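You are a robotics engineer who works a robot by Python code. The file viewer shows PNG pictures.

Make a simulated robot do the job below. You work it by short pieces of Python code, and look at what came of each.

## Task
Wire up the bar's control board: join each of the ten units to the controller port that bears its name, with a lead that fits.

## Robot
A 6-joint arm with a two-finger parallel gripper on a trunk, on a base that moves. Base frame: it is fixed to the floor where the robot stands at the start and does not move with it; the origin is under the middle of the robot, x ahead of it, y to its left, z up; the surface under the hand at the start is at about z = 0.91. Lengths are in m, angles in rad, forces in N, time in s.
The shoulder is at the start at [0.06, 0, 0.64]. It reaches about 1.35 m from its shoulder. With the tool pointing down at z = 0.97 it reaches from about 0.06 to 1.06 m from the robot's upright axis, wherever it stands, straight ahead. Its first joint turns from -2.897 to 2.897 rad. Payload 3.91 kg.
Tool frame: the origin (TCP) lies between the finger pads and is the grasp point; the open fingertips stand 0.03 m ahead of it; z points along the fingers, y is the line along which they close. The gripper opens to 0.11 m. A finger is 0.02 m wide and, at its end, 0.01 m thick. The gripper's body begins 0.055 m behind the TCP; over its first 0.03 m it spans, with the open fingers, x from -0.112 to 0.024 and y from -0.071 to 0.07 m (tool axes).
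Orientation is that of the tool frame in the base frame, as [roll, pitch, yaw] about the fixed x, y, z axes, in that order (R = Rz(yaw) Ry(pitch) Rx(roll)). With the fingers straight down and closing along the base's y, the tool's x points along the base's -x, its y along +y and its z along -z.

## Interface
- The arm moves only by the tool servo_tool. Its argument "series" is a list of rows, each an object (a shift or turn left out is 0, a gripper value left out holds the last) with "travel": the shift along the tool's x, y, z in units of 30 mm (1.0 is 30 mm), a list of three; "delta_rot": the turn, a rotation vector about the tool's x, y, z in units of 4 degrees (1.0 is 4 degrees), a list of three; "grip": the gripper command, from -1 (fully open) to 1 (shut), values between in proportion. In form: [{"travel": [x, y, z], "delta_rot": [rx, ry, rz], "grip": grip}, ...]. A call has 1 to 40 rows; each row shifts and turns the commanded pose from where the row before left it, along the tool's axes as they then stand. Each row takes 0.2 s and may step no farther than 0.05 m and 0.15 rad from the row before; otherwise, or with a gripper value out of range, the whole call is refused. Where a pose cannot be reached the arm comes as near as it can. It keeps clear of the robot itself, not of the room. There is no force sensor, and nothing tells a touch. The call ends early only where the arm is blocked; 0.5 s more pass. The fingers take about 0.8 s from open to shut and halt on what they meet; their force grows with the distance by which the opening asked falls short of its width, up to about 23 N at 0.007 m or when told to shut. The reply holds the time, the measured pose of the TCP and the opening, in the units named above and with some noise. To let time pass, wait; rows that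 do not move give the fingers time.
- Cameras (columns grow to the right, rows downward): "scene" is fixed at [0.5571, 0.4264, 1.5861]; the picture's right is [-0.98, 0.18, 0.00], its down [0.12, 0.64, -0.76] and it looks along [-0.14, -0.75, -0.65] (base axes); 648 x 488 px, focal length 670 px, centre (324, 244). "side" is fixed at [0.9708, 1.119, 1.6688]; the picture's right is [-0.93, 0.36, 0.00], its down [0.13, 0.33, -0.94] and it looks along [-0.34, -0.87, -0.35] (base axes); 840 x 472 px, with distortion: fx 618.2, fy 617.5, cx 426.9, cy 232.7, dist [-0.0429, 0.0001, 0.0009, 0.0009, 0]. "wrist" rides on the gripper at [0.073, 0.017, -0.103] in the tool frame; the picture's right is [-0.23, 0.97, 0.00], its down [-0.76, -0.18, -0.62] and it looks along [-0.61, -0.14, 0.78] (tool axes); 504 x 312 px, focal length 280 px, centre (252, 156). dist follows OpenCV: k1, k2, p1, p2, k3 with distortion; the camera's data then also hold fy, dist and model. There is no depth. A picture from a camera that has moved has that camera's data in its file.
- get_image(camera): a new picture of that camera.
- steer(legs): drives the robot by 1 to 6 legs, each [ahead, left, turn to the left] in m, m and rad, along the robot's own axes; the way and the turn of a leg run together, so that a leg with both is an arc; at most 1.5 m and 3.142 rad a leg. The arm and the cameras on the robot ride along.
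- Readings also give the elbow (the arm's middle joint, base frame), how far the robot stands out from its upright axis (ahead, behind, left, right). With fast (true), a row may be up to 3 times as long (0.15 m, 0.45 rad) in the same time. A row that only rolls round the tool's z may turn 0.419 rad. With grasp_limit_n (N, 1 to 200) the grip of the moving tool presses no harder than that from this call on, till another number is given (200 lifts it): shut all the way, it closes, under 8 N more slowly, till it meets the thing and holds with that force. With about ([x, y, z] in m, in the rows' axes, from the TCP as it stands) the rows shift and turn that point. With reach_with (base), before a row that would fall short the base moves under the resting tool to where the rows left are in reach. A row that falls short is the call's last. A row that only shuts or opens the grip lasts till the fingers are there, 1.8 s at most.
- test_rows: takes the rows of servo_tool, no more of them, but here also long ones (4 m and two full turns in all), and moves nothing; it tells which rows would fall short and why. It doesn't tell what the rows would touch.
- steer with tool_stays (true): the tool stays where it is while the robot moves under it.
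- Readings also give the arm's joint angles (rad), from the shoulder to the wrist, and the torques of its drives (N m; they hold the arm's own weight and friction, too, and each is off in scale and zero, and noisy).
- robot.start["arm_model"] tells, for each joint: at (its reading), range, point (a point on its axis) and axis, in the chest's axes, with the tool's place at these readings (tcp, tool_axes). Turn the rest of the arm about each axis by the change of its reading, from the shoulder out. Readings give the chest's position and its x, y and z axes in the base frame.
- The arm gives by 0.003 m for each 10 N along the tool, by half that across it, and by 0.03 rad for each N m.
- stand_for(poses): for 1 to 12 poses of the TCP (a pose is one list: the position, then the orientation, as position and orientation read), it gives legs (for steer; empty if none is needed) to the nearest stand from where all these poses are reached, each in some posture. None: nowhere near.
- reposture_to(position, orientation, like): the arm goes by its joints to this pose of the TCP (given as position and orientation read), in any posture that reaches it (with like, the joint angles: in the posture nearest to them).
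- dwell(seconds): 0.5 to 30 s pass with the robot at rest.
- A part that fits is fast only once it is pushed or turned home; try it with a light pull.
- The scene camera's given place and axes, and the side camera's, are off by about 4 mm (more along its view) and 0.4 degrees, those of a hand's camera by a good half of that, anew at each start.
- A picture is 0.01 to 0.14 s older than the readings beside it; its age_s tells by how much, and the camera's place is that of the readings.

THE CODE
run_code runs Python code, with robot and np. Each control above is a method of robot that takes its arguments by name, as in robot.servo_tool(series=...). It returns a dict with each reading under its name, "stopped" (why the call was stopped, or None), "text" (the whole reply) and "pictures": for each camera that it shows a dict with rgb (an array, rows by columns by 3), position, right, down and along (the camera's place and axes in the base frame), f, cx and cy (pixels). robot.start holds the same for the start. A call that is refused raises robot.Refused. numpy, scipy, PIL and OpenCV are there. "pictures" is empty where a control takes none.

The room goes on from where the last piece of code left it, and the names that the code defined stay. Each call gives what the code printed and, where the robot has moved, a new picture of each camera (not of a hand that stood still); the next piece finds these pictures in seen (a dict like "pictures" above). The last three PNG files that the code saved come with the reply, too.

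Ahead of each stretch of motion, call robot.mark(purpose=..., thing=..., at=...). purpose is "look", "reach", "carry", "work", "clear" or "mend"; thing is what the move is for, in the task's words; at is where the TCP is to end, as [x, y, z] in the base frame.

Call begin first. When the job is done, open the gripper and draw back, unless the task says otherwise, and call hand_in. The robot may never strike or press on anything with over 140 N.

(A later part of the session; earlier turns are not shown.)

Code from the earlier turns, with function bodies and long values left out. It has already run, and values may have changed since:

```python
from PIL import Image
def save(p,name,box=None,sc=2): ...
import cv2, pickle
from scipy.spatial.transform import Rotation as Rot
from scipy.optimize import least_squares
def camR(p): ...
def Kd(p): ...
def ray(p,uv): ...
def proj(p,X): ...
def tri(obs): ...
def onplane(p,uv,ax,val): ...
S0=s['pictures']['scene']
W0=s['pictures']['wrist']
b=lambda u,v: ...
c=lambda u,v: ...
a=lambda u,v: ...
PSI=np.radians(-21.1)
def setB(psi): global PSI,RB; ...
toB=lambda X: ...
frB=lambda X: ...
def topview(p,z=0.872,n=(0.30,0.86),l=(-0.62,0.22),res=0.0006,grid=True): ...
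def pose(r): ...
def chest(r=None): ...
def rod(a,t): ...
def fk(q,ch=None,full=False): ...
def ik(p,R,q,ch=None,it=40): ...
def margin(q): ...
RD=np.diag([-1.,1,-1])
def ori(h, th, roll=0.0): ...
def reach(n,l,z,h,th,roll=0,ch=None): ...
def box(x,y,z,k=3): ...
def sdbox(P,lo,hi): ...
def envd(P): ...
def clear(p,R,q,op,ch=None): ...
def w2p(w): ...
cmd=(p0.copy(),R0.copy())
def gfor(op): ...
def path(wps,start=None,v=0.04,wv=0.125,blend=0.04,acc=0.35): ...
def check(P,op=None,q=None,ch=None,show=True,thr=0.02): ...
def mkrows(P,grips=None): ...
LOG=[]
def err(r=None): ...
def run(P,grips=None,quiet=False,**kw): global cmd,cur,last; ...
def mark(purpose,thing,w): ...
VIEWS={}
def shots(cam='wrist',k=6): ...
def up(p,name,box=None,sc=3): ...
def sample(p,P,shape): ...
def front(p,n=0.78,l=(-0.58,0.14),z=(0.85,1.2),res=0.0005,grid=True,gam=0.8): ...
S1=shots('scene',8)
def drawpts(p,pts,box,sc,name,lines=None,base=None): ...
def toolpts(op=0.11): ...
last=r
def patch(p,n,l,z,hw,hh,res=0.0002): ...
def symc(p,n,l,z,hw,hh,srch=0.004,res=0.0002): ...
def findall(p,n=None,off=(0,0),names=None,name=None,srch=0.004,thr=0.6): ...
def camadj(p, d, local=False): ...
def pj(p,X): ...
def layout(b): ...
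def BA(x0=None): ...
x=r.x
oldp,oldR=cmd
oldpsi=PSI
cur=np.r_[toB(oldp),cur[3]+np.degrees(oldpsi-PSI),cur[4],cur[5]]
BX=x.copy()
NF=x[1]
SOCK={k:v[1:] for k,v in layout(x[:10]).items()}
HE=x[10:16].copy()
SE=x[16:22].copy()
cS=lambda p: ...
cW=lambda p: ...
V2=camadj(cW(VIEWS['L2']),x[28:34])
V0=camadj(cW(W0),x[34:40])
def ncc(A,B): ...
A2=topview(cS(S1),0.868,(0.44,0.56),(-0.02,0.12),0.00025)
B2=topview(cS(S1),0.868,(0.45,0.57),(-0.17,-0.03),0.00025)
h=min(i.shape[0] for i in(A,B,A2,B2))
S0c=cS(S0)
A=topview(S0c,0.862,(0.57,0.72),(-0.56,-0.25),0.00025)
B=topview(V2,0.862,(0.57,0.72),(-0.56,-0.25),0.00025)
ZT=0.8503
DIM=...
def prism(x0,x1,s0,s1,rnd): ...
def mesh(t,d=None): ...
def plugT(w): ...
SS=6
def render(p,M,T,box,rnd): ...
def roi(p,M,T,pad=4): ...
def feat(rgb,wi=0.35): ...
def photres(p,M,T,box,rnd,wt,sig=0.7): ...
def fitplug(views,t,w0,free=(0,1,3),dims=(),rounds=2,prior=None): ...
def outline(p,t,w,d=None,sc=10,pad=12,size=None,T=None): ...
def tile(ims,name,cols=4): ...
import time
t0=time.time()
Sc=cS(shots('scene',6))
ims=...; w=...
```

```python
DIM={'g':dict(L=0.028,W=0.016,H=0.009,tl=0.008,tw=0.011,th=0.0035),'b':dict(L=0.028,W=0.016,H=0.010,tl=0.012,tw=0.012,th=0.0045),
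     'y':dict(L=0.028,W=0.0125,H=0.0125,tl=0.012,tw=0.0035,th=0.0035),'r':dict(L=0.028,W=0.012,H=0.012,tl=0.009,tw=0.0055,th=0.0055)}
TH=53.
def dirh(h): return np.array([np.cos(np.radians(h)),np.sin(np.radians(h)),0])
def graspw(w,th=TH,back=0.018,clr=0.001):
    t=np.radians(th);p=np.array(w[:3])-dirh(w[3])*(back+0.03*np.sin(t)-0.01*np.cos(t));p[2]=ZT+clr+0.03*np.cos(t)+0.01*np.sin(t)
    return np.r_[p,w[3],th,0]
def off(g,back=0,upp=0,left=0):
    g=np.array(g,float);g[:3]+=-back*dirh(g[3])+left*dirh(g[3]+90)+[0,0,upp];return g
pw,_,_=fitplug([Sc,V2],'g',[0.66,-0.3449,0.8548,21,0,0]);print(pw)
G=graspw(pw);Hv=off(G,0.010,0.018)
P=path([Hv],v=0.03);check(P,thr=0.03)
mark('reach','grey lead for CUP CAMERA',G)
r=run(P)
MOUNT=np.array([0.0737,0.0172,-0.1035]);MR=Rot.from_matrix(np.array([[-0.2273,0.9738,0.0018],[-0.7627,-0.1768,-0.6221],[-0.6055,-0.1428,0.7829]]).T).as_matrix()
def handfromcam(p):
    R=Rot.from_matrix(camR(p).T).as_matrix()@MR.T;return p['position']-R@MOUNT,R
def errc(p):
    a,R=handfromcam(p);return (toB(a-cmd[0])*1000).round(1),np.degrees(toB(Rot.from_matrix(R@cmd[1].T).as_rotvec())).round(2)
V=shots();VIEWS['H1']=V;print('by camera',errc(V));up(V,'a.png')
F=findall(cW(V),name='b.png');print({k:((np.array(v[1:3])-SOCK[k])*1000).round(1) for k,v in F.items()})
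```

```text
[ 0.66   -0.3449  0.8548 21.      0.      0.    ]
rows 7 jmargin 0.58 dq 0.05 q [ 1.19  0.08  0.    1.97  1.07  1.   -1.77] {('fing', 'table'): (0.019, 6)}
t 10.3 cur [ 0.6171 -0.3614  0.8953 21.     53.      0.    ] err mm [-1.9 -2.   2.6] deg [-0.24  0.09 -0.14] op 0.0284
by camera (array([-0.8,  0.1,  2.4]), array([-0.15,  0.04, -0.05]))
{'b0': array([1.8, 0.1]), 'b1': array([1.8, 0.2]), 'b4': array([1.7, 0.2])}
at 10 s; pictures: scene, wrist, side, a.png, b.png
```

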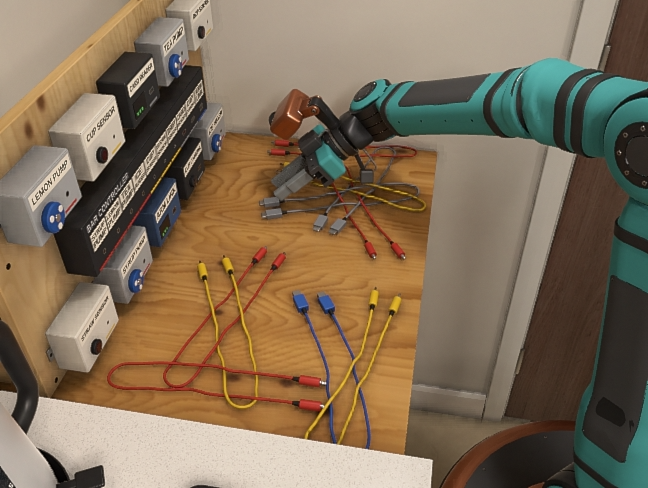

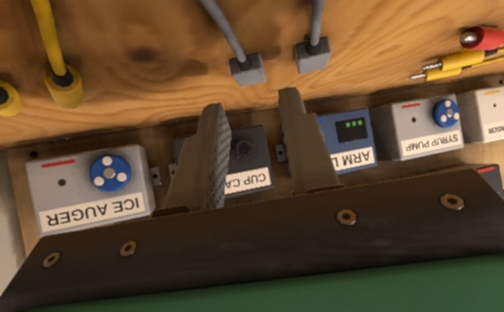

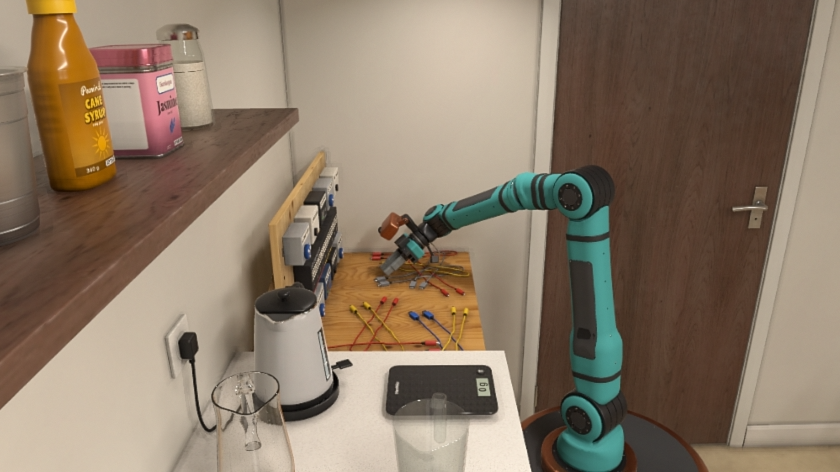

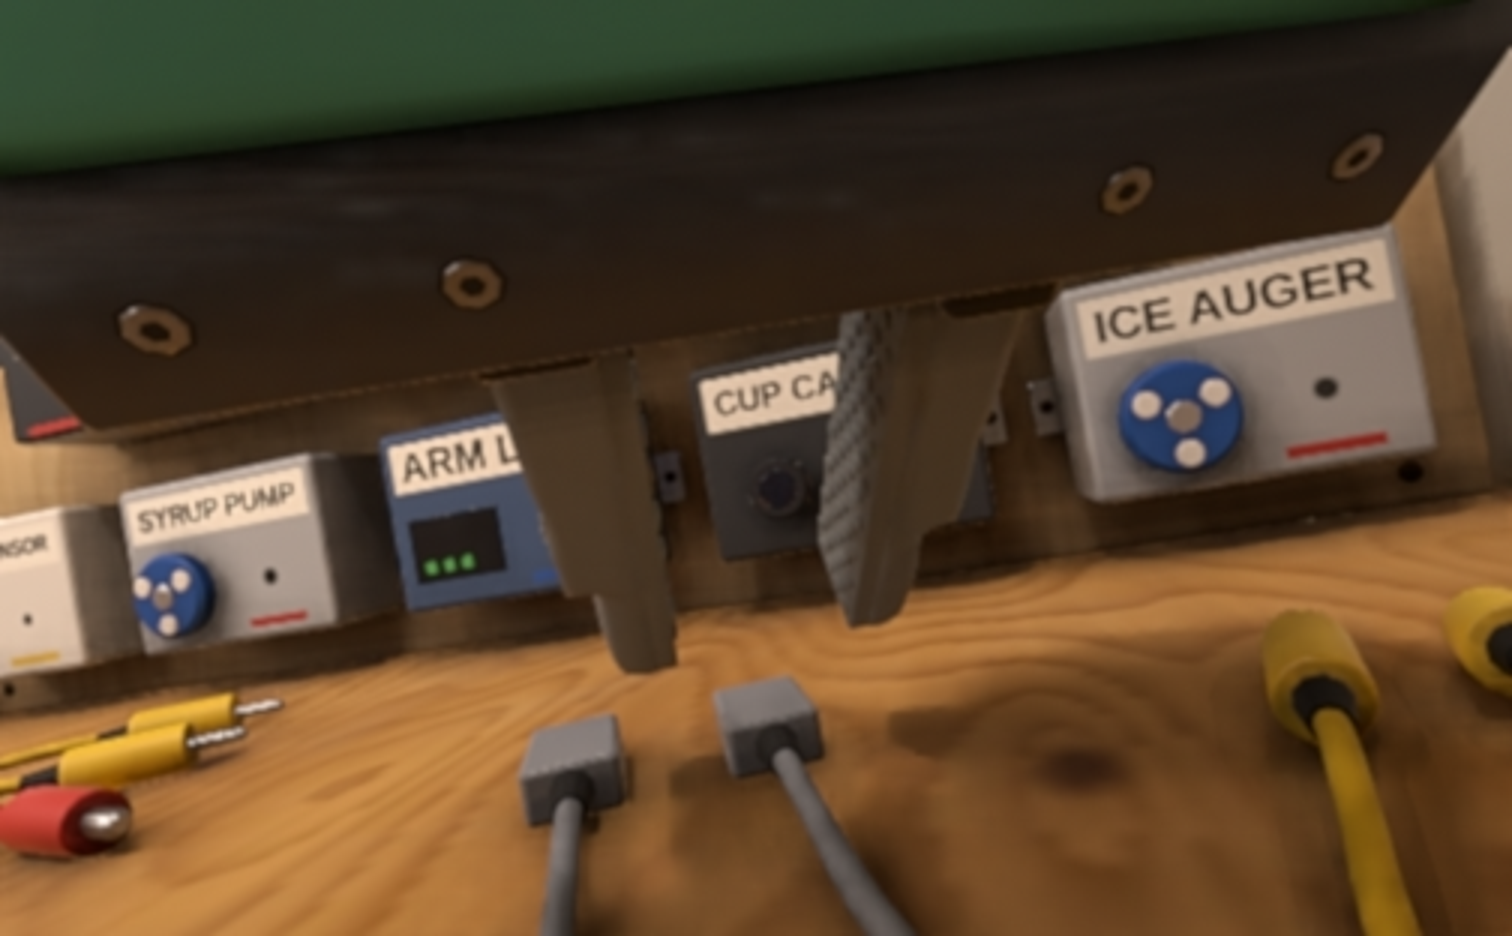

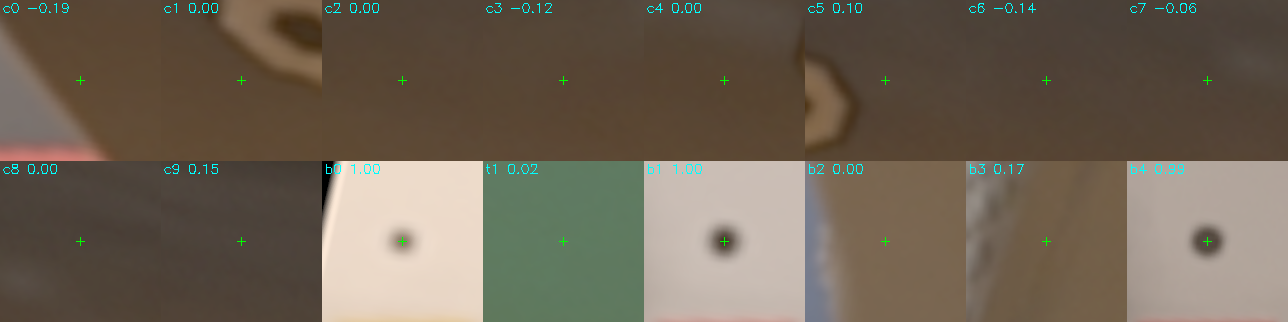

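```python
PAT=[]
for k,(l,z) in SOCK.items():
    if k[0]=='c':
        PAT+=[(k,l,z+0.028,0.009,0.012),(k,l+0.0225,z+0.028,0.009,0.012),(k,l+0.0225,z-0.0135,0.007,0.0042),(k,l,z,0.0105 if int(k[1])>6 else 0.0065,0.0065),(k,l+0.0225,z+0.014,0.007,0.005)]
    else:
        PAT+=[(k,l+d,z+0.032,0.008,0.012) for d in(-0.015,0.001,0.018,0.036,0.058)]+[(k,l+d,z-0.017,0.007,0.0045) for d in(-0.0135,0.0135)]+[(k,l,z,0.0105 if k in('t2','b2','b3') else 0.0065,0.0065)]
        PAT+=[(k,l+d,z+0.022,0.006,0.005) for d in(-0.018,0.061)]
PAT+=[('c9',SOCK['c9'][0]-0.0205,SOCK['c9'][1]+dz,0.006,hh) for dz,hh in((0.028,0.012),(-0.0135,0.0042),(0.014,0.005))]
TEX={};PR=0.00025
def gmask(op,plug=False):
    m=np.ones((312,504),'u1');cv2.fillPoly(m,[np.array([[0,300],[34,233],[480,163],[504,186],[504,312],[0,312]])],0)
    cam=dict(position=MOUNT,right=MR[:,0],down=MR[:,1],along=MR[:,2],f=280.5,cx=252,cy=156);cam=cW(cam);h=op/2
    for sg in(1,-1):
        for B in(box((-.011,.011),(sg*(h-.001),sg*(h+.0115)),(0,.031),2),box((-.012,.012),(sg*(h-.001),sg*(h+.017)),(-.055,.012),2)):
            cv2.fillConvexPoly(m,cv2.convexHull(pj(cam,B).round().astype('i4')),0)
    return cv2.erode(m,np.ones((3,3),'u1'),borderValue=0)
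def pcorn(i):
    k,l,z,a,b_=PAT[i];return frB(np.array([[NF,l+u*a,z+v*b_] for u in(-1,0,1) for v in(-1,0,1)]))
def pvis(p,i,m):
    X=pcorn(i)
    if ((X-p['position'])@p['along']).min()<0.03:return False
    uv=pj(p,X).round().astype(int);H,W=m.shape
    if uv.min()<2 or uv[:,0].max()>W-3 or uv[:,1].max()>H-3:return False
    return m[uv[:,1],uv[:,0]].all()
def pres(p,i):
    uv=pj(p,pcorn(i));k,l,z,a,b_=PAT[i];return max(2*a/np.linalg.norm(uv[7]-uv[1]),2*b_/np.linalg.norm(uv[5]-uv[3]))
def gray(P): return np.log(np.clip(P,0,None)+25).astype('f4')
def addtex(p,op,only=None):
    m=gmask(op);n=0
    for i,(k,l,z,a,b_) in enumerate(PAT):
        if only is not None and k not in only:continue
        if pvis(p,i,m) and pres(p,i)<min(0.002,0.8*TEX.get(i,(9,))[0]): TEX[i]=(pres(p,i),gray(patch(p,NF,l,z,a,b_,PR)));n+=1
    return n
def match(p,op,srch=0.004,thr=0.85):
    m=gmask(op) if p['rgb'].shape[0]==312 else np.ones(p['rgb'].shape[:2],'u1');O=[];k_=round(srch/PR)
    for i,(rs,T) in TEX.items():
        if not pvis(p,i,m):continue
        k,l,z,a,b_=PAT[i];r2=pres(p,i)
        if r2>0.003:continue
        big=gray(patch(p,NF,l,z,round(a/PR)*PR+k_*PR,round(b_/PR)*PR+k_*PR,PR))
        sg=0.7*np.sqrt(abs(r2**2-rs**2))/PR+0.01
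        if r2>rs:T=cv2.GaussianBlur(T,(0,0),sg)
        else:big=cv2.GaussianBlur(big,(0,0),sg)
        C=cv2.matchTemplate(big,T,cv2.TM_CCOEFF_NORMED);y,x_=np.unravel_index(C.argmax(),C.shape)
        if C[y,x_]<thr or not(1<y<2*k_-1 and 1<x_<2*k_-1):continue
        g=np.array([C[y,x_+1]-C[y,x_-1],C[y+1,x_]-C[y-1,x_]])/2;xy=(C[y+1,x_+1]+C[y-1,x_-1]-C[y+1,x_-1]-C[y-1,x_+1])/4
        Hs=-np.array([[C[y,x_+1]+C[y,x_-1]-2*C[y,x_],xy],[xy,C[y+1,x_]+C[y-1,x_]-2*C[y,x_]]]);ev=np.linalg.eigvalsh(Hs)
        if ev[0]<2e-4:continue
        d=np.linalg.solve(Hs,g)
        if np.abs(d).max()>1.5:continue
        O.append((i,frB([NF,l,z]),pj(p,frB([NF,l-(x_+d[0]-k_)*PR,z-(y+d[1]-k_)*PR]))[0],C[y,x_]))
    return O
def camfromhand(p,R,base):
    q=dict(base);q['position']=p+R@MOUNT;q['right'],q['down'],q['along']=(R@MR).T;return q
def prior(V,r):
    a,Ra=handfromcam(V);b_,Rb=pose(r);return cW(camfromhand((a+b_)/2,Rot.from_matrix([Ra,Rb]).mean().as_matrix(),V))
def truehand(q):
    Rc=Rot.from_matrix(camR(q).T).as_matrix()@Rot.from_rotvec(HE[3:]).as_matrix().T;R=Rc@MR.T;return q['position']-Rc@HE[:3]-R@MOUNT,R
def locate(V,r=None,extra=(),show=True):
    r=r or last;q0=prior(V,r);q=q0
    for it in range(2):
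        O=match(q,r['opening'],0.004 if it==0 else 0.002);X=np.array([o[1] for o in O]+[e[0] for e in extra]).reshape(-1,3);U=np.array([o[2] for o in O]+[e[1] for e in extra]).reshape(-1,2)
        if len(X)==0: break
        f=lambda d:np.r_[((pj(camadj(q0,d),X)-U)/0.15).ravel(),d[:3]/0.0008,d[3:]/0.002]
        sol=least_squares(f,np.zeros(6),x_scale=0.001,loss='soft_l1',f_scale=1.5);q=camadj(q0,sol.x)
    if len(X):
        e=np.linalg.norm(pj(q,X)-U,axis=1);q['obs']=[o for o,ee in zip(O,e) if ee<0.6]
        if show: print('locate: %d feats, med %.2f px, shift from readings'%(len(X),np.median(e)),(toB(q['position']-q0['position'])*1000).round(1),np.degrees(sol.x[3:]).round(2))
    else: q['obs']=[];print('locate: no features')
    q['reading']=r;q['raw']=V
    return q
V1=camadj(cW(VIEWS['L1']),BX[22:28]);print(addtex(V1,0.11),addtex(V2,0.0284))
Q=locate(V,extra=[(frB([NF,*SOCK[k]]),v[0]) for k,v in F.items()])
def p2w(p,R):
    M=RB.T@R@RD.T;h,ro,th=Rot.from_matrix(M).as_euler('ZXY',degrees=True);h+=360*round((cur[3]-h)/360);return np.r_[toB(p),h,-th,ro]
print(p2w(*truehand(Q)),cur,p2w(*pose(last)),p2w(*handfromcam(V)),sep='\n')
Q['mask']=gmask(last['opening'])
w1,d1,c1=fitplug([Q],'g',pw,free=(0,1,3));w2,d2,c2=fitplug([Q,Sc,V2],'g',pw,free=(0,1,2,3,4,5),dims=('W','H'));print(pw,w1,c1,w2,d2,c2,sep='\n')
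im=(Q['rgb']*(0.5+0.5*Q['mask'][...,None])).astype('u1');qq=dict(Q);qq['rgb']=im
tile([drawpts(qq,np.array([o[1] for o in Q['obs']]),(0,0,504,312),2,None),outline(Q,'g',w2,d2,size=500)],'a.png')
```

```text
79 31
locate: 29 feats, med 0.12 px, shift from readings [ 0.1 -0.  -0.1] [-0.02 -0.05  0.03]
[ 0.6159 -0.3625  0.8977 20.8519 52.8886 -0.1291]
[ 0.6171 -0.3614  0.8953 21.     53.      0.    ]
[ 0.6152 -0.3633  0.8979 20.8631 52.8271 -0.1936]
[ 0.6163 -0.3613  0.8977 20.9536 52.9133 -0.1223]
[ 0.66   -0.3449  0.8548 21.      0.      0.    ]
[ 0.6609 -0.3441  0.8548 20.804   0.      0.    ]
1.0215808823462291
[ 0.6592 -0.3447  0.8559 20.8043  0.881  -0.5716]
{'L': 0.028, 'W': np.float64(0.016179015896401805), 'H': np.float64(0.008185042154257988), 'tl': 0.008, 'tw': 0.011, 'th': 0.0035}
0.9597805597757864
at 10 s; pictures: none, as the robot has not moved
```

```python
def anchor(Q,show=True):
    global cmd,cur
    p,R=truehand(Q);e=toB(p-cmd[0])*1000;cmd=(p,R);c2=p2w(p,R)
    if show: print('anchor: off by',e.round(1),(c2-cur)[3:].round(2))
    cur=c2
anchor(Q)
G=graspw([0.660,-0.3445,0,20.8])
P=path([off(G,0.001,0.006),G],v=0.012,blend=0.005);check(P)
r=run(P)
V=shots();Q=locate(V);print(p2w(*truehand(Q))-G)
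Q['mask']=gmask(last['opening']);w1,d1,c1=fitplug([Q],'g',pw,free=(0,1,3));print(w1,c1)
fp=toolpts(last['opening'])['fing'];pt,Rt=truehand(Q)
tile([drawpts(Q,fp@Rt.T+pt,(170,40,350,180),5,None)[::-1,::-1],outline(Q,'g',w1,size=600)[::-1,::-1]],'p1.png')
```

```text
anchor: off by [-1.2 -1.1  2.4] [-0.15 -0.11 -0.13]
rows 5 jmargin 0.58 dq 0.01 q [ 1.17  0.09  0.    1.98  1.1   0.97 -1.79] {('fing', 'table'): (0.001, 4), ('cam', 'table'): (0.0168, 4)}
t 11.7 cur [ 0.6264 -0.3573  0.8773 20.8    53.      0.    ] err mm [-1.1 -1.3 -0.6] deg [-0.3   0.25  0.12] op 0.0284
locate: 13 feats, med 0.14 px, shift from readings [ 0.1  0.9 -0. ] [-0.05 -0.04  0.07]
[-0.0007 -0.0001 -0.0005  0.1059 -0.1732 -0.0788]
[ 0.6635 -0.3438  0.8548 21.3552  0.      0.    ] 1.8869923946885456
at 12 s; pictures: scene, wrist, side, p1.png
```

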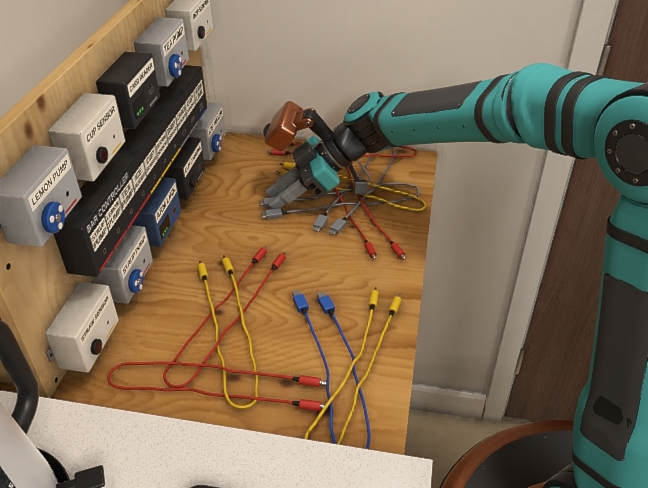

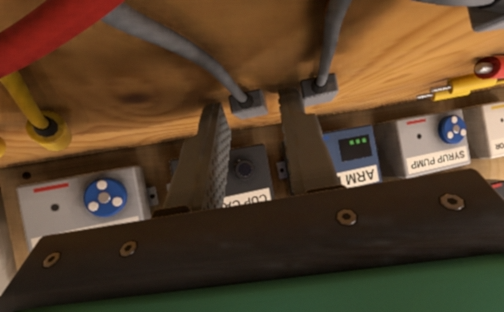

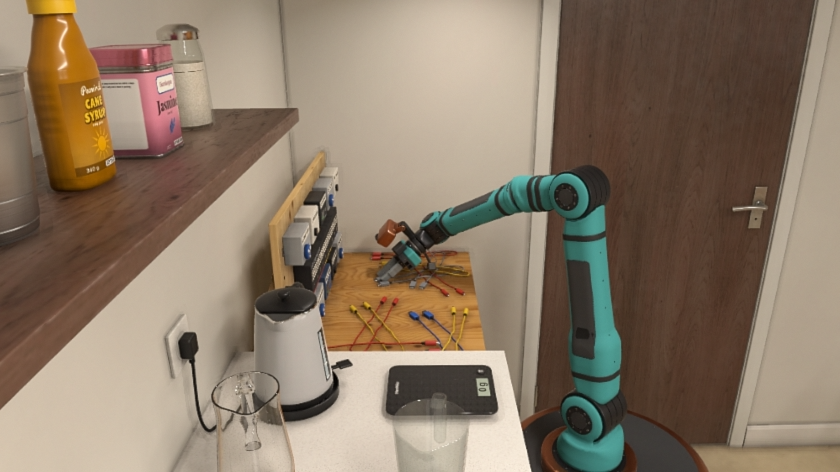

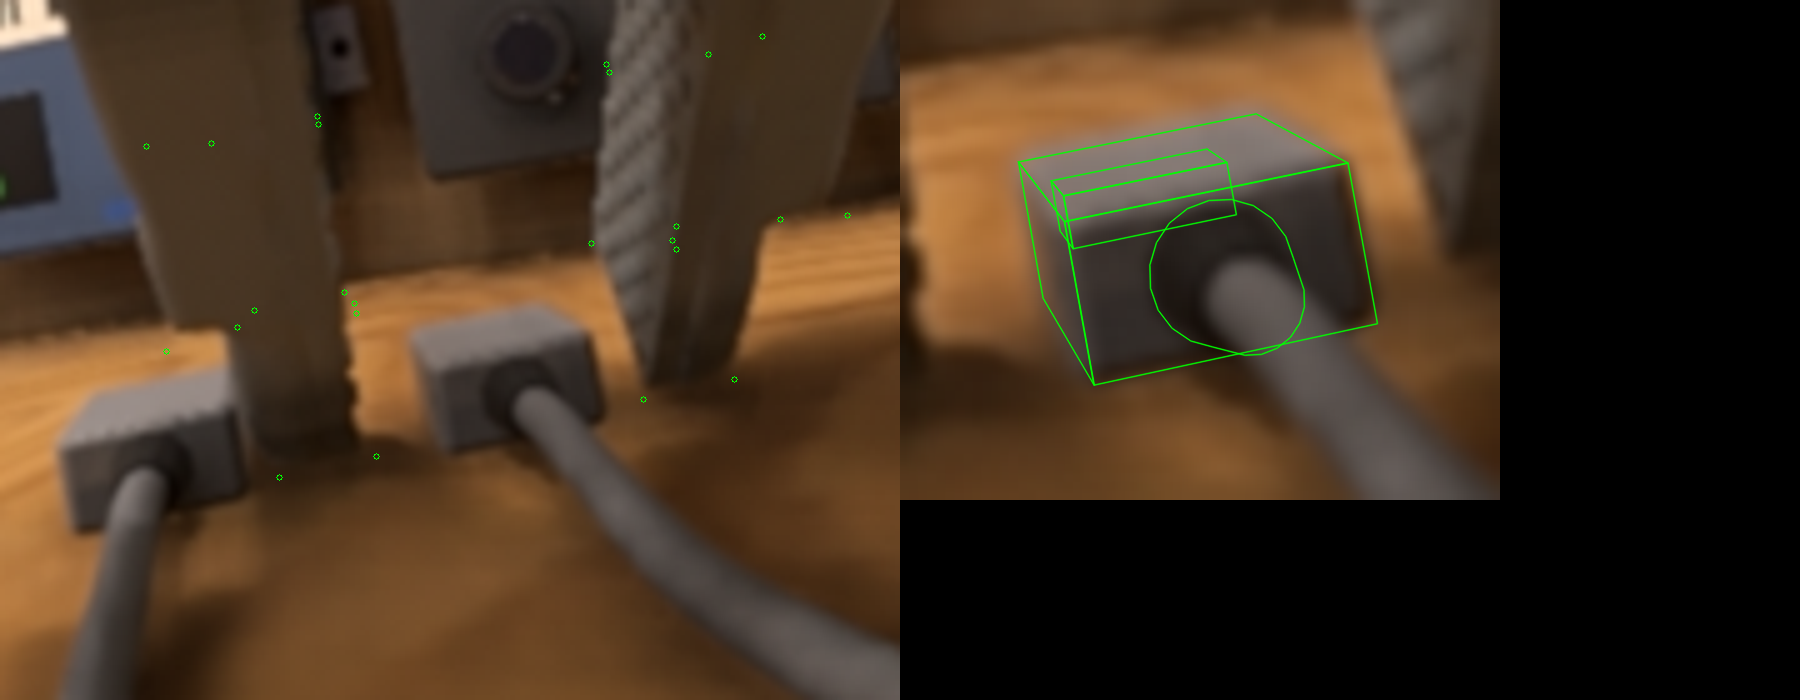

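```python
def grip(g,n=1,**kw):
    global last
    last=robot.servo_tool(series=[{'grip':float(g)}]*n,**kw);print('t',last['t'],'opening',last['opening'],last['stopped'],[e.round(1) for e in err()]);return last
Qpre=Q
grip(1)
V=shots();Q=locate(V);print(p2w(*truehand(Q))-G)
Sg=cS(shots('scene',4))
def crop(p,X,h=60,sc=6,rot=False):
    uv=pj(p,X)[0].round().astype(int);im=drawpts(p,[],(uv[0]-h,uv[1]-h,uv[0]+h,uv[1]+h),sc,None);return im[::-1,::-1] if rot else im
tile([crop(Q,frB([0.645,-0.35,0.855]),50,7,True),crop(Sg,frB([0.645,-0.35,0.86]),35,10)],'p1.png')
```

```text
t 12.4 opening 0.0157 None [array([-2. ,  0.9, -1.5]), array([-0.3,  0.3,  0.1])]
locate: 14 feats, med 0.14 px, shift from readings [ 0.7 -0.4  0.1] [-0.1   0.03  0.06]
[-0.0008  0.0003 -0.001   0.1057 -0.0528 -0.0859]
at 13 s; pictures: scene, wrist, side, p1.png
```

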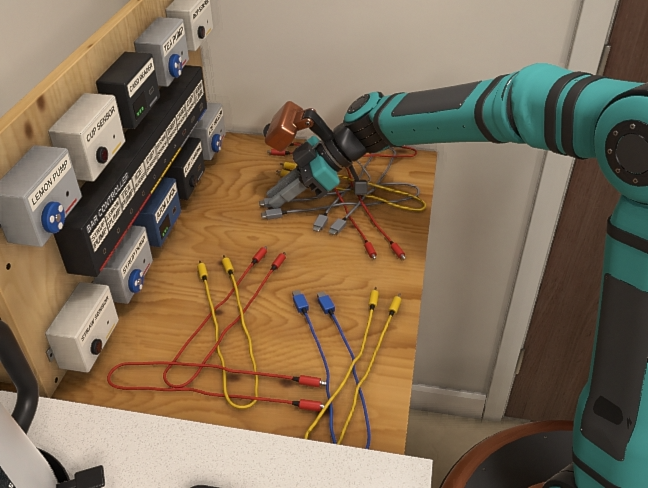

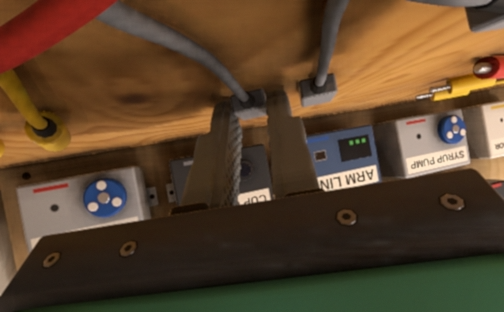

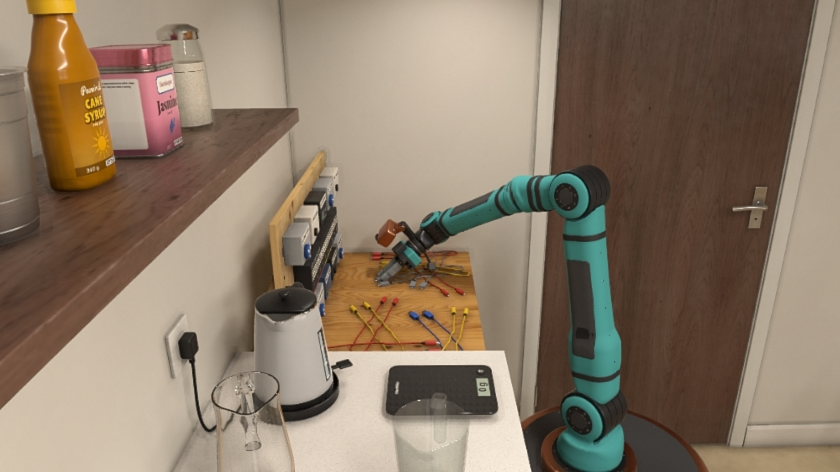

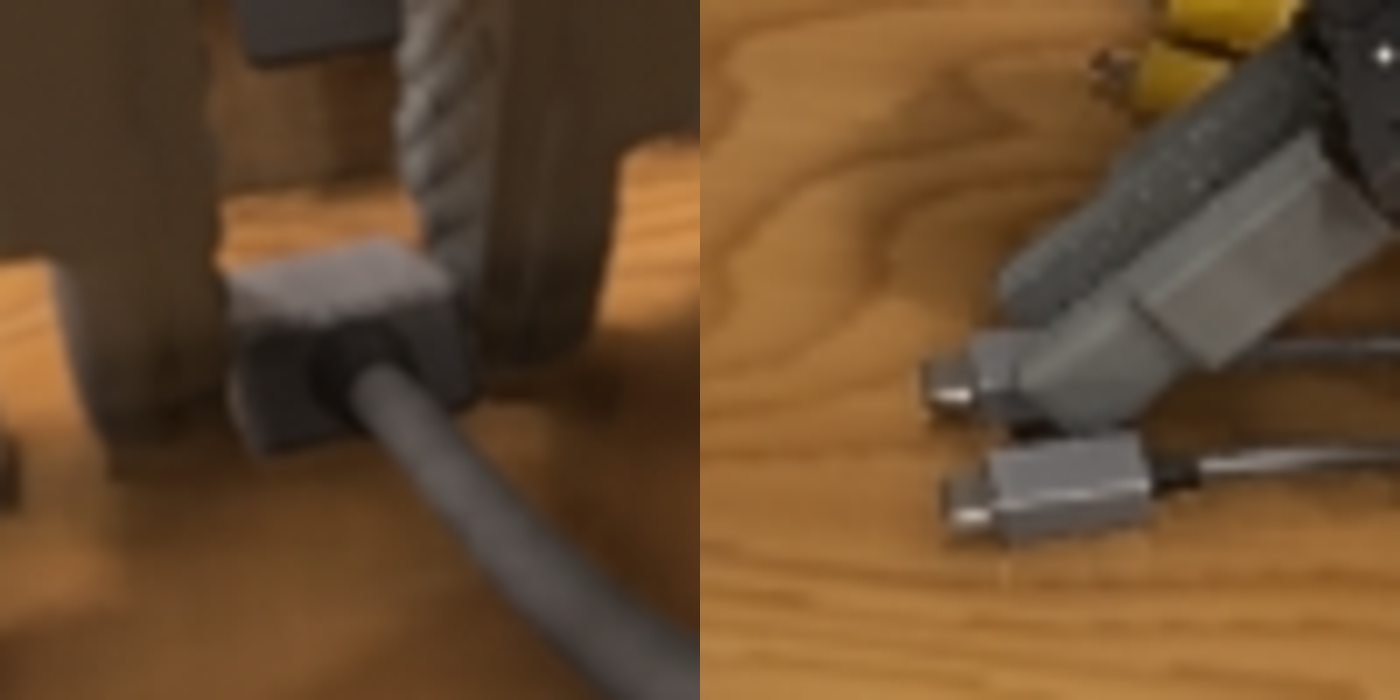

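```python
def inhand(Q,w):
    p,R=truehand(Q);o,Rp=plugT(w);return R.T@(o-p),R.T@Rp
def handfor(w,IH):
    o,Rp=plugT(w);R=Rp@IH[1].T;return p2w(o-R@IH[0],R)
def plugw(p,R,IH):
    o=p+R@IH[0];h,mp,ro=Rot.from_matrix(RB.T@R@IH[1]).as_euler('ZYX',degrees=True);return np.r_[toB(o),h,-mp,ro]
def sockw(k,gap): return np.array([NF-gap,*SOCK[k],0,0,0])
addtex(Q,last['opening'],only=['b4'])
anchor(Q)
IH=inhand(Q,[0.660,-0.3445,0.8553,cur[3],0,cur[5]]);print(IH[0])
A=handfor(sockw('b3',0.008+0.015),IH);print(A)
P=path([off(cur,-0.005,0.035),off(A,0.025,0.003),A],v=0.025,blend=0.03);check(P,thr=0.03)
mark('carry','grey lead to the CUP CAMERA unit',handfor(sockw('b3',0),IH))
r=run(P)
V=shots();Q=locate(V);print(p2w(*truehand(Q))-A);Sg=cS(shots('scene',4))
w=plugw(*truehand(Q),IH)
tile([crop(Q,frB(w[:3]),50,7,True),crop(Sg,frB(w[:3]),35,10),outline(Q,'g',w,size=700)[::-1,::-1],outline(Sg,'g',w,size=700)],'p1.png',2)
```

```text
anchor: off by [-0.8  0.3 -1. ] [ 0.11 -0.05 -0.09]
[-0.0053 -0.0006  0.0418]
[ 0.7283 -0.3762  0.918  -0.     52.9472  0.    ]
rows 8 jmargin 0.59 dq 0.11 q [ 1.03  0.13  0.    1.85  1.02  0.61 -1.37] {('fing', 'table'): (0.0079, 0), ('fing', 'board'): (0.0296, 7), ('cam', 'table'): (0.0238, 0)}
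t 15.1 cur [ 0.7283 -0.3762  0.918  -0.     52.9472  0.    ] err mm [ 0.2 -0.5  1.2] deg [0.12 0.06 0.24] op 0.0157
locate: 14 feats, med 0.13 px, shift from readings [-0.9  0.3 -0.5] [-0.03 -0.04 -0.01]
[-0.0006  0.0003  0.001   0.1591  0.0671  0.0917]
at 15 s; pictures: scene, wrist, side, p1.png
```

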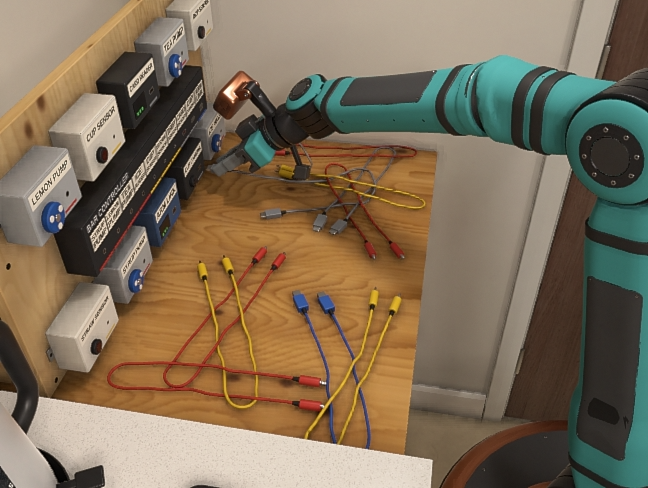

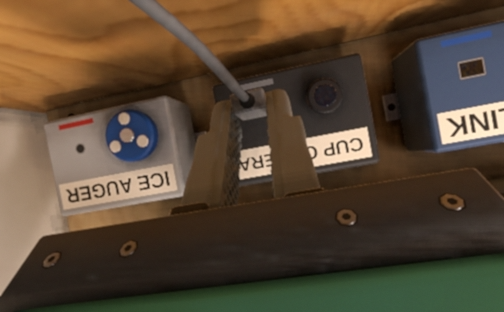

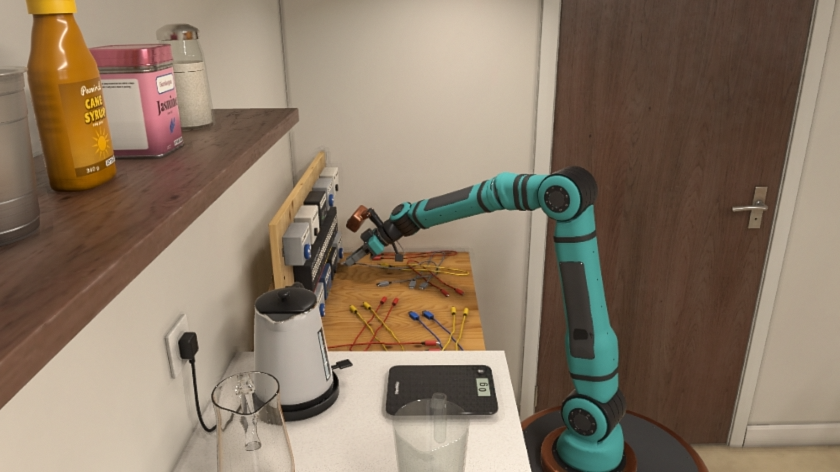

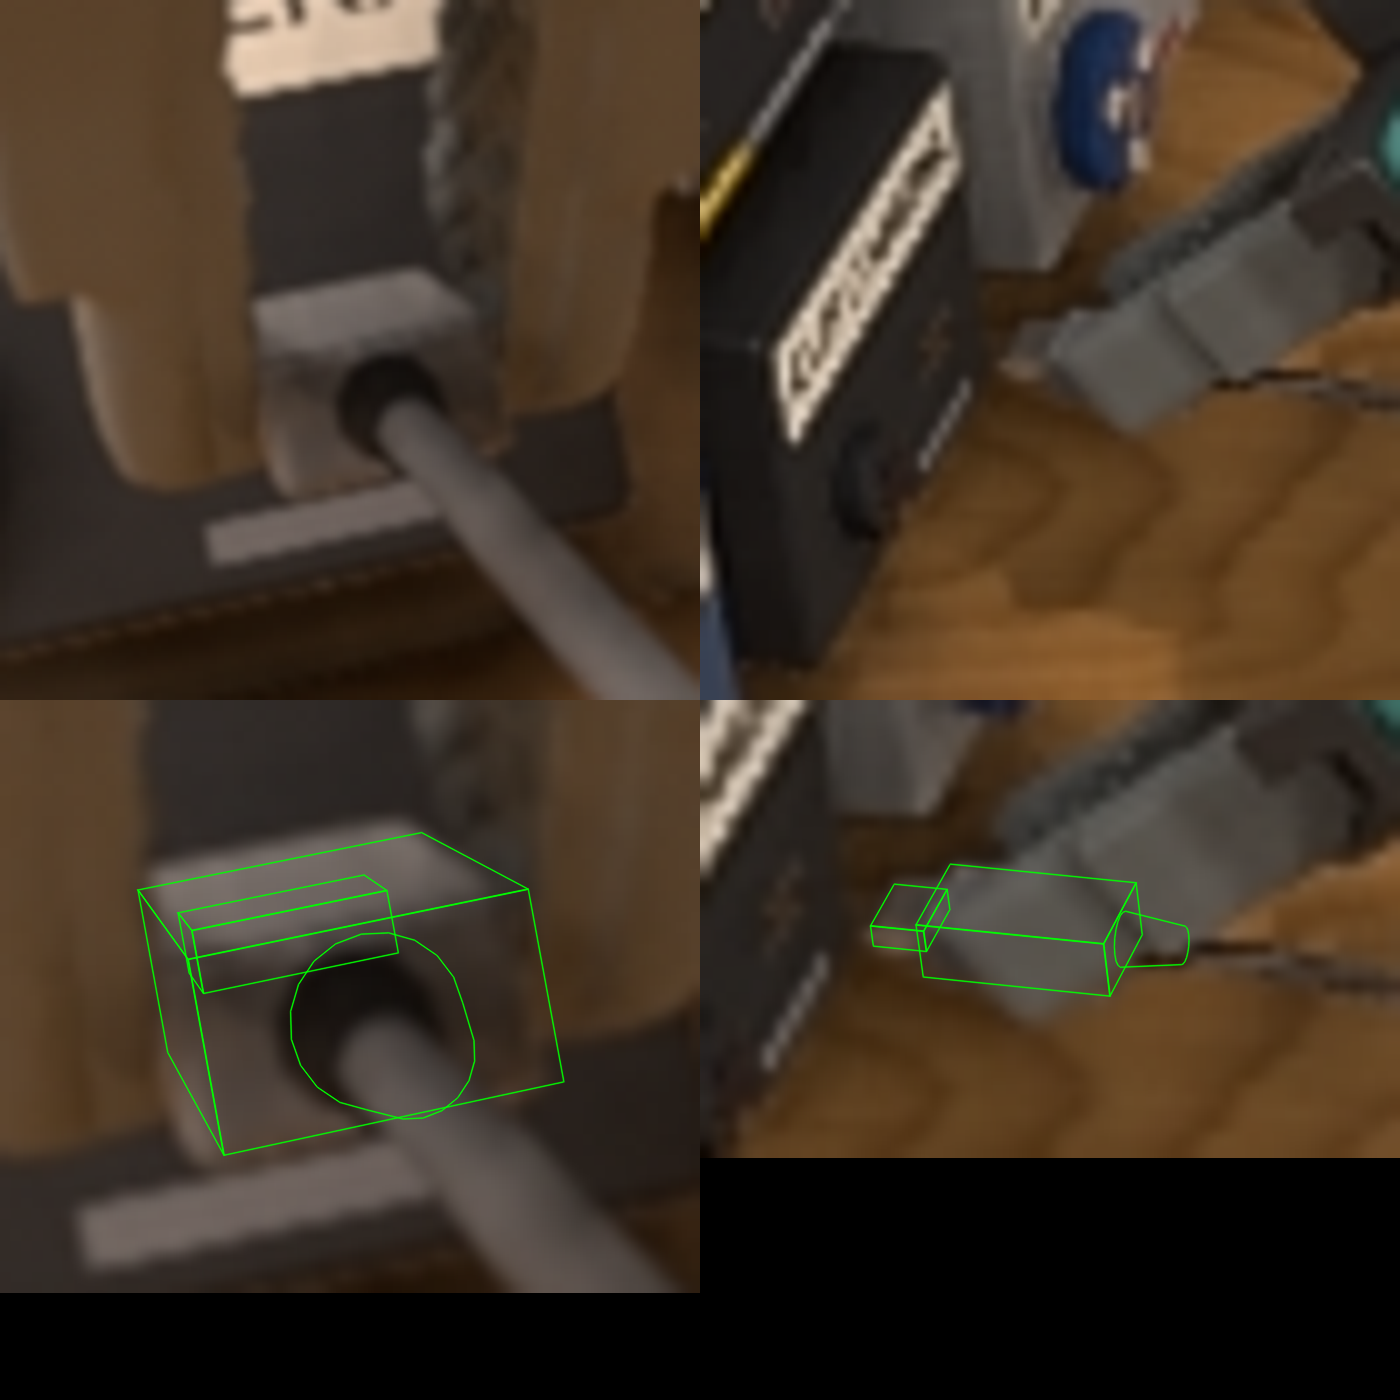

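```python
for t in DIM: DIM[t].update(r0=0.0068,r1=0.0052,rl=0.009,cd=0.004)
def mesh(t,d=None):
    d=d or DIM[t];rnd=t in'ry';L=d['L'];rl=d['rl']
    return [('cab',-L-rl-0.012,prism(-L-rl-0.012,-L-rl,(d['cd'],)*2,(d['cd'],)*2,1)),('rel',-L-rl,prism(-L-rl,-L,(d['r1'],)*2,(d['r0'],)*2,1)),
            ('body',-L,prism(-L,0,(d['W'],d['H']),(d['W'],d['H']),rnd)),('tip',0,prism(0,d['tl'],(d['tw'],d['th']),(d['tw'],d['th']),rnd))]
ims=[]
for vv in (Qpre,locate(VIEWS['H1'],LOG[2][1])):
    vv['mask']=gmask(0.0284)
    w_,d_,c_=fitplug([vv],'g',[0.660,-0.3445,0.8553,20.8,0,0],free=(1,2,3,4,5),dims=('W','H','r0','r1','cd'),rounds=3);print(w_,{k:round(float(v),4) for k,v in d_.items()},c_);ims.append(outline(vv,'g',w_,d_,size=600)[::-1,::-1])
def hull(p,X,shape,grow=0):
    m=np.zeros(shape,'u1');cv2.fillConvexPoly(m,cv2.convexHull((pj(p,X)*16).round().astype('i4')),1,cv2.LINE_8,4)
    if grow>0:m=cv2.dilate(m,np.ones((2*grow+1,)*2,'u1'))
    if grow<0:m=cv2.erode(m,np.ones((-2*grow+1,)*2,'u1'))
    return m>0
def heldmask(view,Q,t,w):
    p,R=truehand(Q);sh=view['rgb'].shape[:2];h=DIM[t]['W']/2;o,Rp=plugT(w);yc=((o-p)@R)[1];near=1 if ((view['position']-p)@R)[1]>0 else -1
    fm=lambda sg:hull(view,box((-.01,.01),(yc+sg*h,yc+sg*(h+.010)),(0,.03),2)@R.T+p,sh,1)|hull(view,box((-.0105,.0105),(yc+sg*h,yc+sg*(h+.016)),(-.06,.01),2)@R.T+p,sh,1)
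    M=mesh(t);body=hull(view,np.vstack([f[0] for f in M[2][2]])@Rp.T+o,sh,-1)
    m=~fm(near)&~(fm(-near)&~body)
    if sh[0]==312:
        L=DIM[t]['L']+DIM[t]['rl'];m&=~hull(view,box((-L-0.04,-L-0.010),(-.004,.004),(-.005,.002),2)@Rp.T+o,sh,0)
    return m.astype('f4')
Q['mask']=heldmask(Q,Q,'g',w)
qq=dict(Q);qq['rgb']=(Q['rgb']*(0.4+0.6*Q['mask'][...,None])).astype('u1');ims.append(outline(qq,'g',w,size=600)[::-1,::-1])
tile(ims,'p1.png',3)
```

```text
locate: 26 feats, med 0.09 px, shift from readings [ 0.1 -0.  -0.1] [-0.02 -0.06  0.03]
[ 0.66   -0.3446  0.8562 21.3333  1.1824 -1.2738] {'L': 0.028, 'W': 0.0156, 'H': 0.0083, 'tl': 0.008, 'tw': 0.011, 'th': 0.0035, 'r0': 0.0065, 'r1': 0.0079, 'rl': 0.009, 'cd': 0.0041} 1.1658895642152953
[ 0.66   -0.3443  0.8558 20.7522  0.9751 -0.1618] {'L': 0.028, 'W': 0.0162, 'H': 0.0081, 'tl': 0.008, 'tw': 0.011, 'th': 0.0035, 'r0': 0.0067, 'r1': 0.0065, 'rl': 0.009, 'cd': 0.0037} 0.8128050380839708
at 15 s; pictures: p1.png
```

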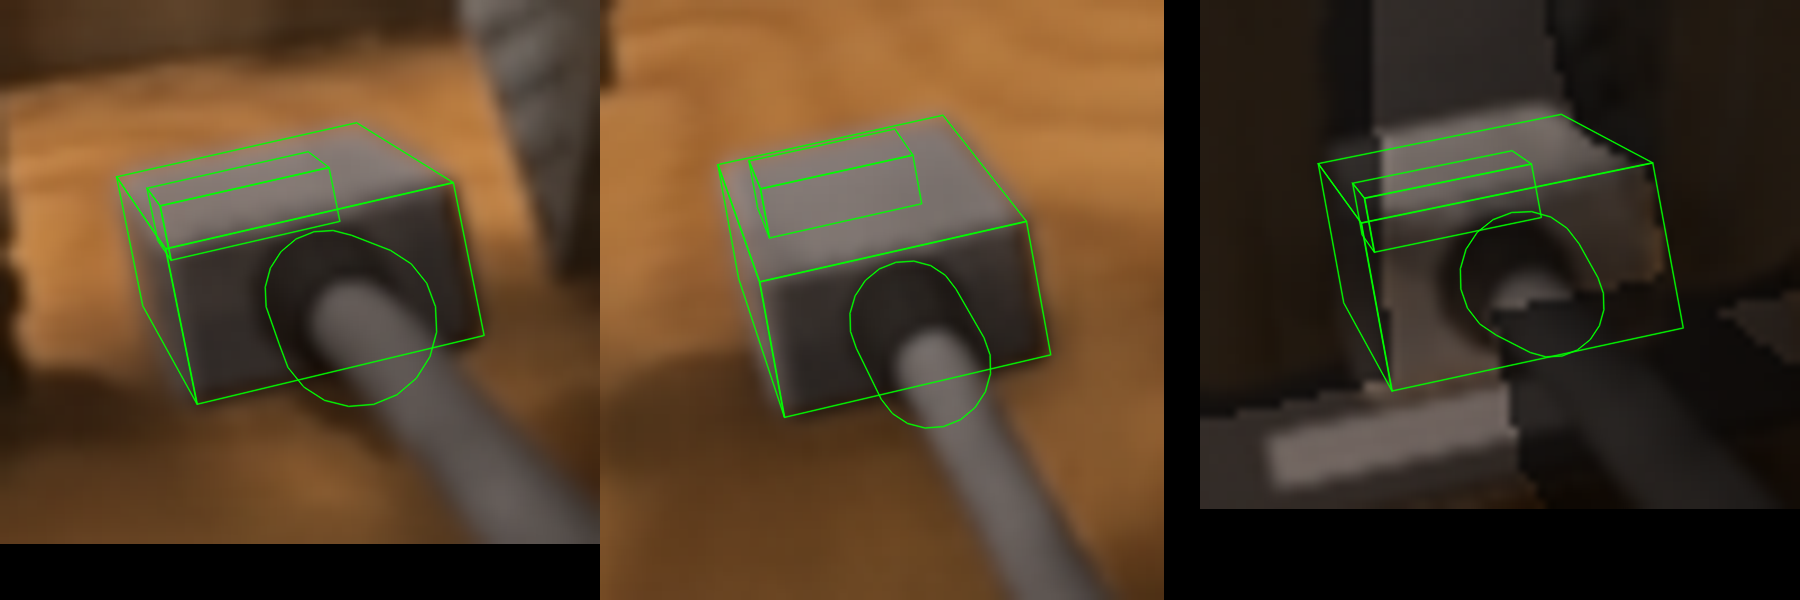

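```python
for t in DIM: DIM[t].update(r0=0.0069,r1=0.0046,rl=0.009,cd=0.0039)
w0=w+np.array([0,0.0006,0.0003,0,0,0]);Q['mask']=heldmask(Q,Q,'g',w0);ims=[]
for dims in((),('H',),('H','r0')):
    w_,d_,c_=fitplug([Q],'g',w0,free=(1,2,4),dims=dims,rounds=3);print((w_-w)*[1e3,1e3,1e3,1,1,1],(w_[1:3]-SOCK['b3'])*1e3,{k:round(float(d_[k]),4) for k in dims},c_);ims.append(outline(Q,'g',w_,d_,size=600)[::-1,::-1])
tile(ims,'p1.png',3)
Image.fromarray(np.vstack([front(Q,NF,(-0.42,-0.29),(0.865,0.95),0.00012),front(V1,NF,(-0.42,-0.29),(0.865,0.95),0.00012)])).save('p2.png')
print(SOCK['b3'])
```

```text
[0.     0.9442 1.0974 0.     1.8105 0.    ] [1.429  2.1652] {} 0.895890872815412
[0.     0.9544 1.1559 0.     1.874  0.    ] [1.4392 2.2237] {'H': 0.0089} 0.8893365863266858
[0.     0.9127 0.9947 0.     1.8006 0.    ] [1.3974 2.0625] {'H': 0.0092, 'r0': 0.0072} 0.9027428488698183
[-0.3769  0.897 ]
at 15 s; pictures: p1.png, p2.png
```

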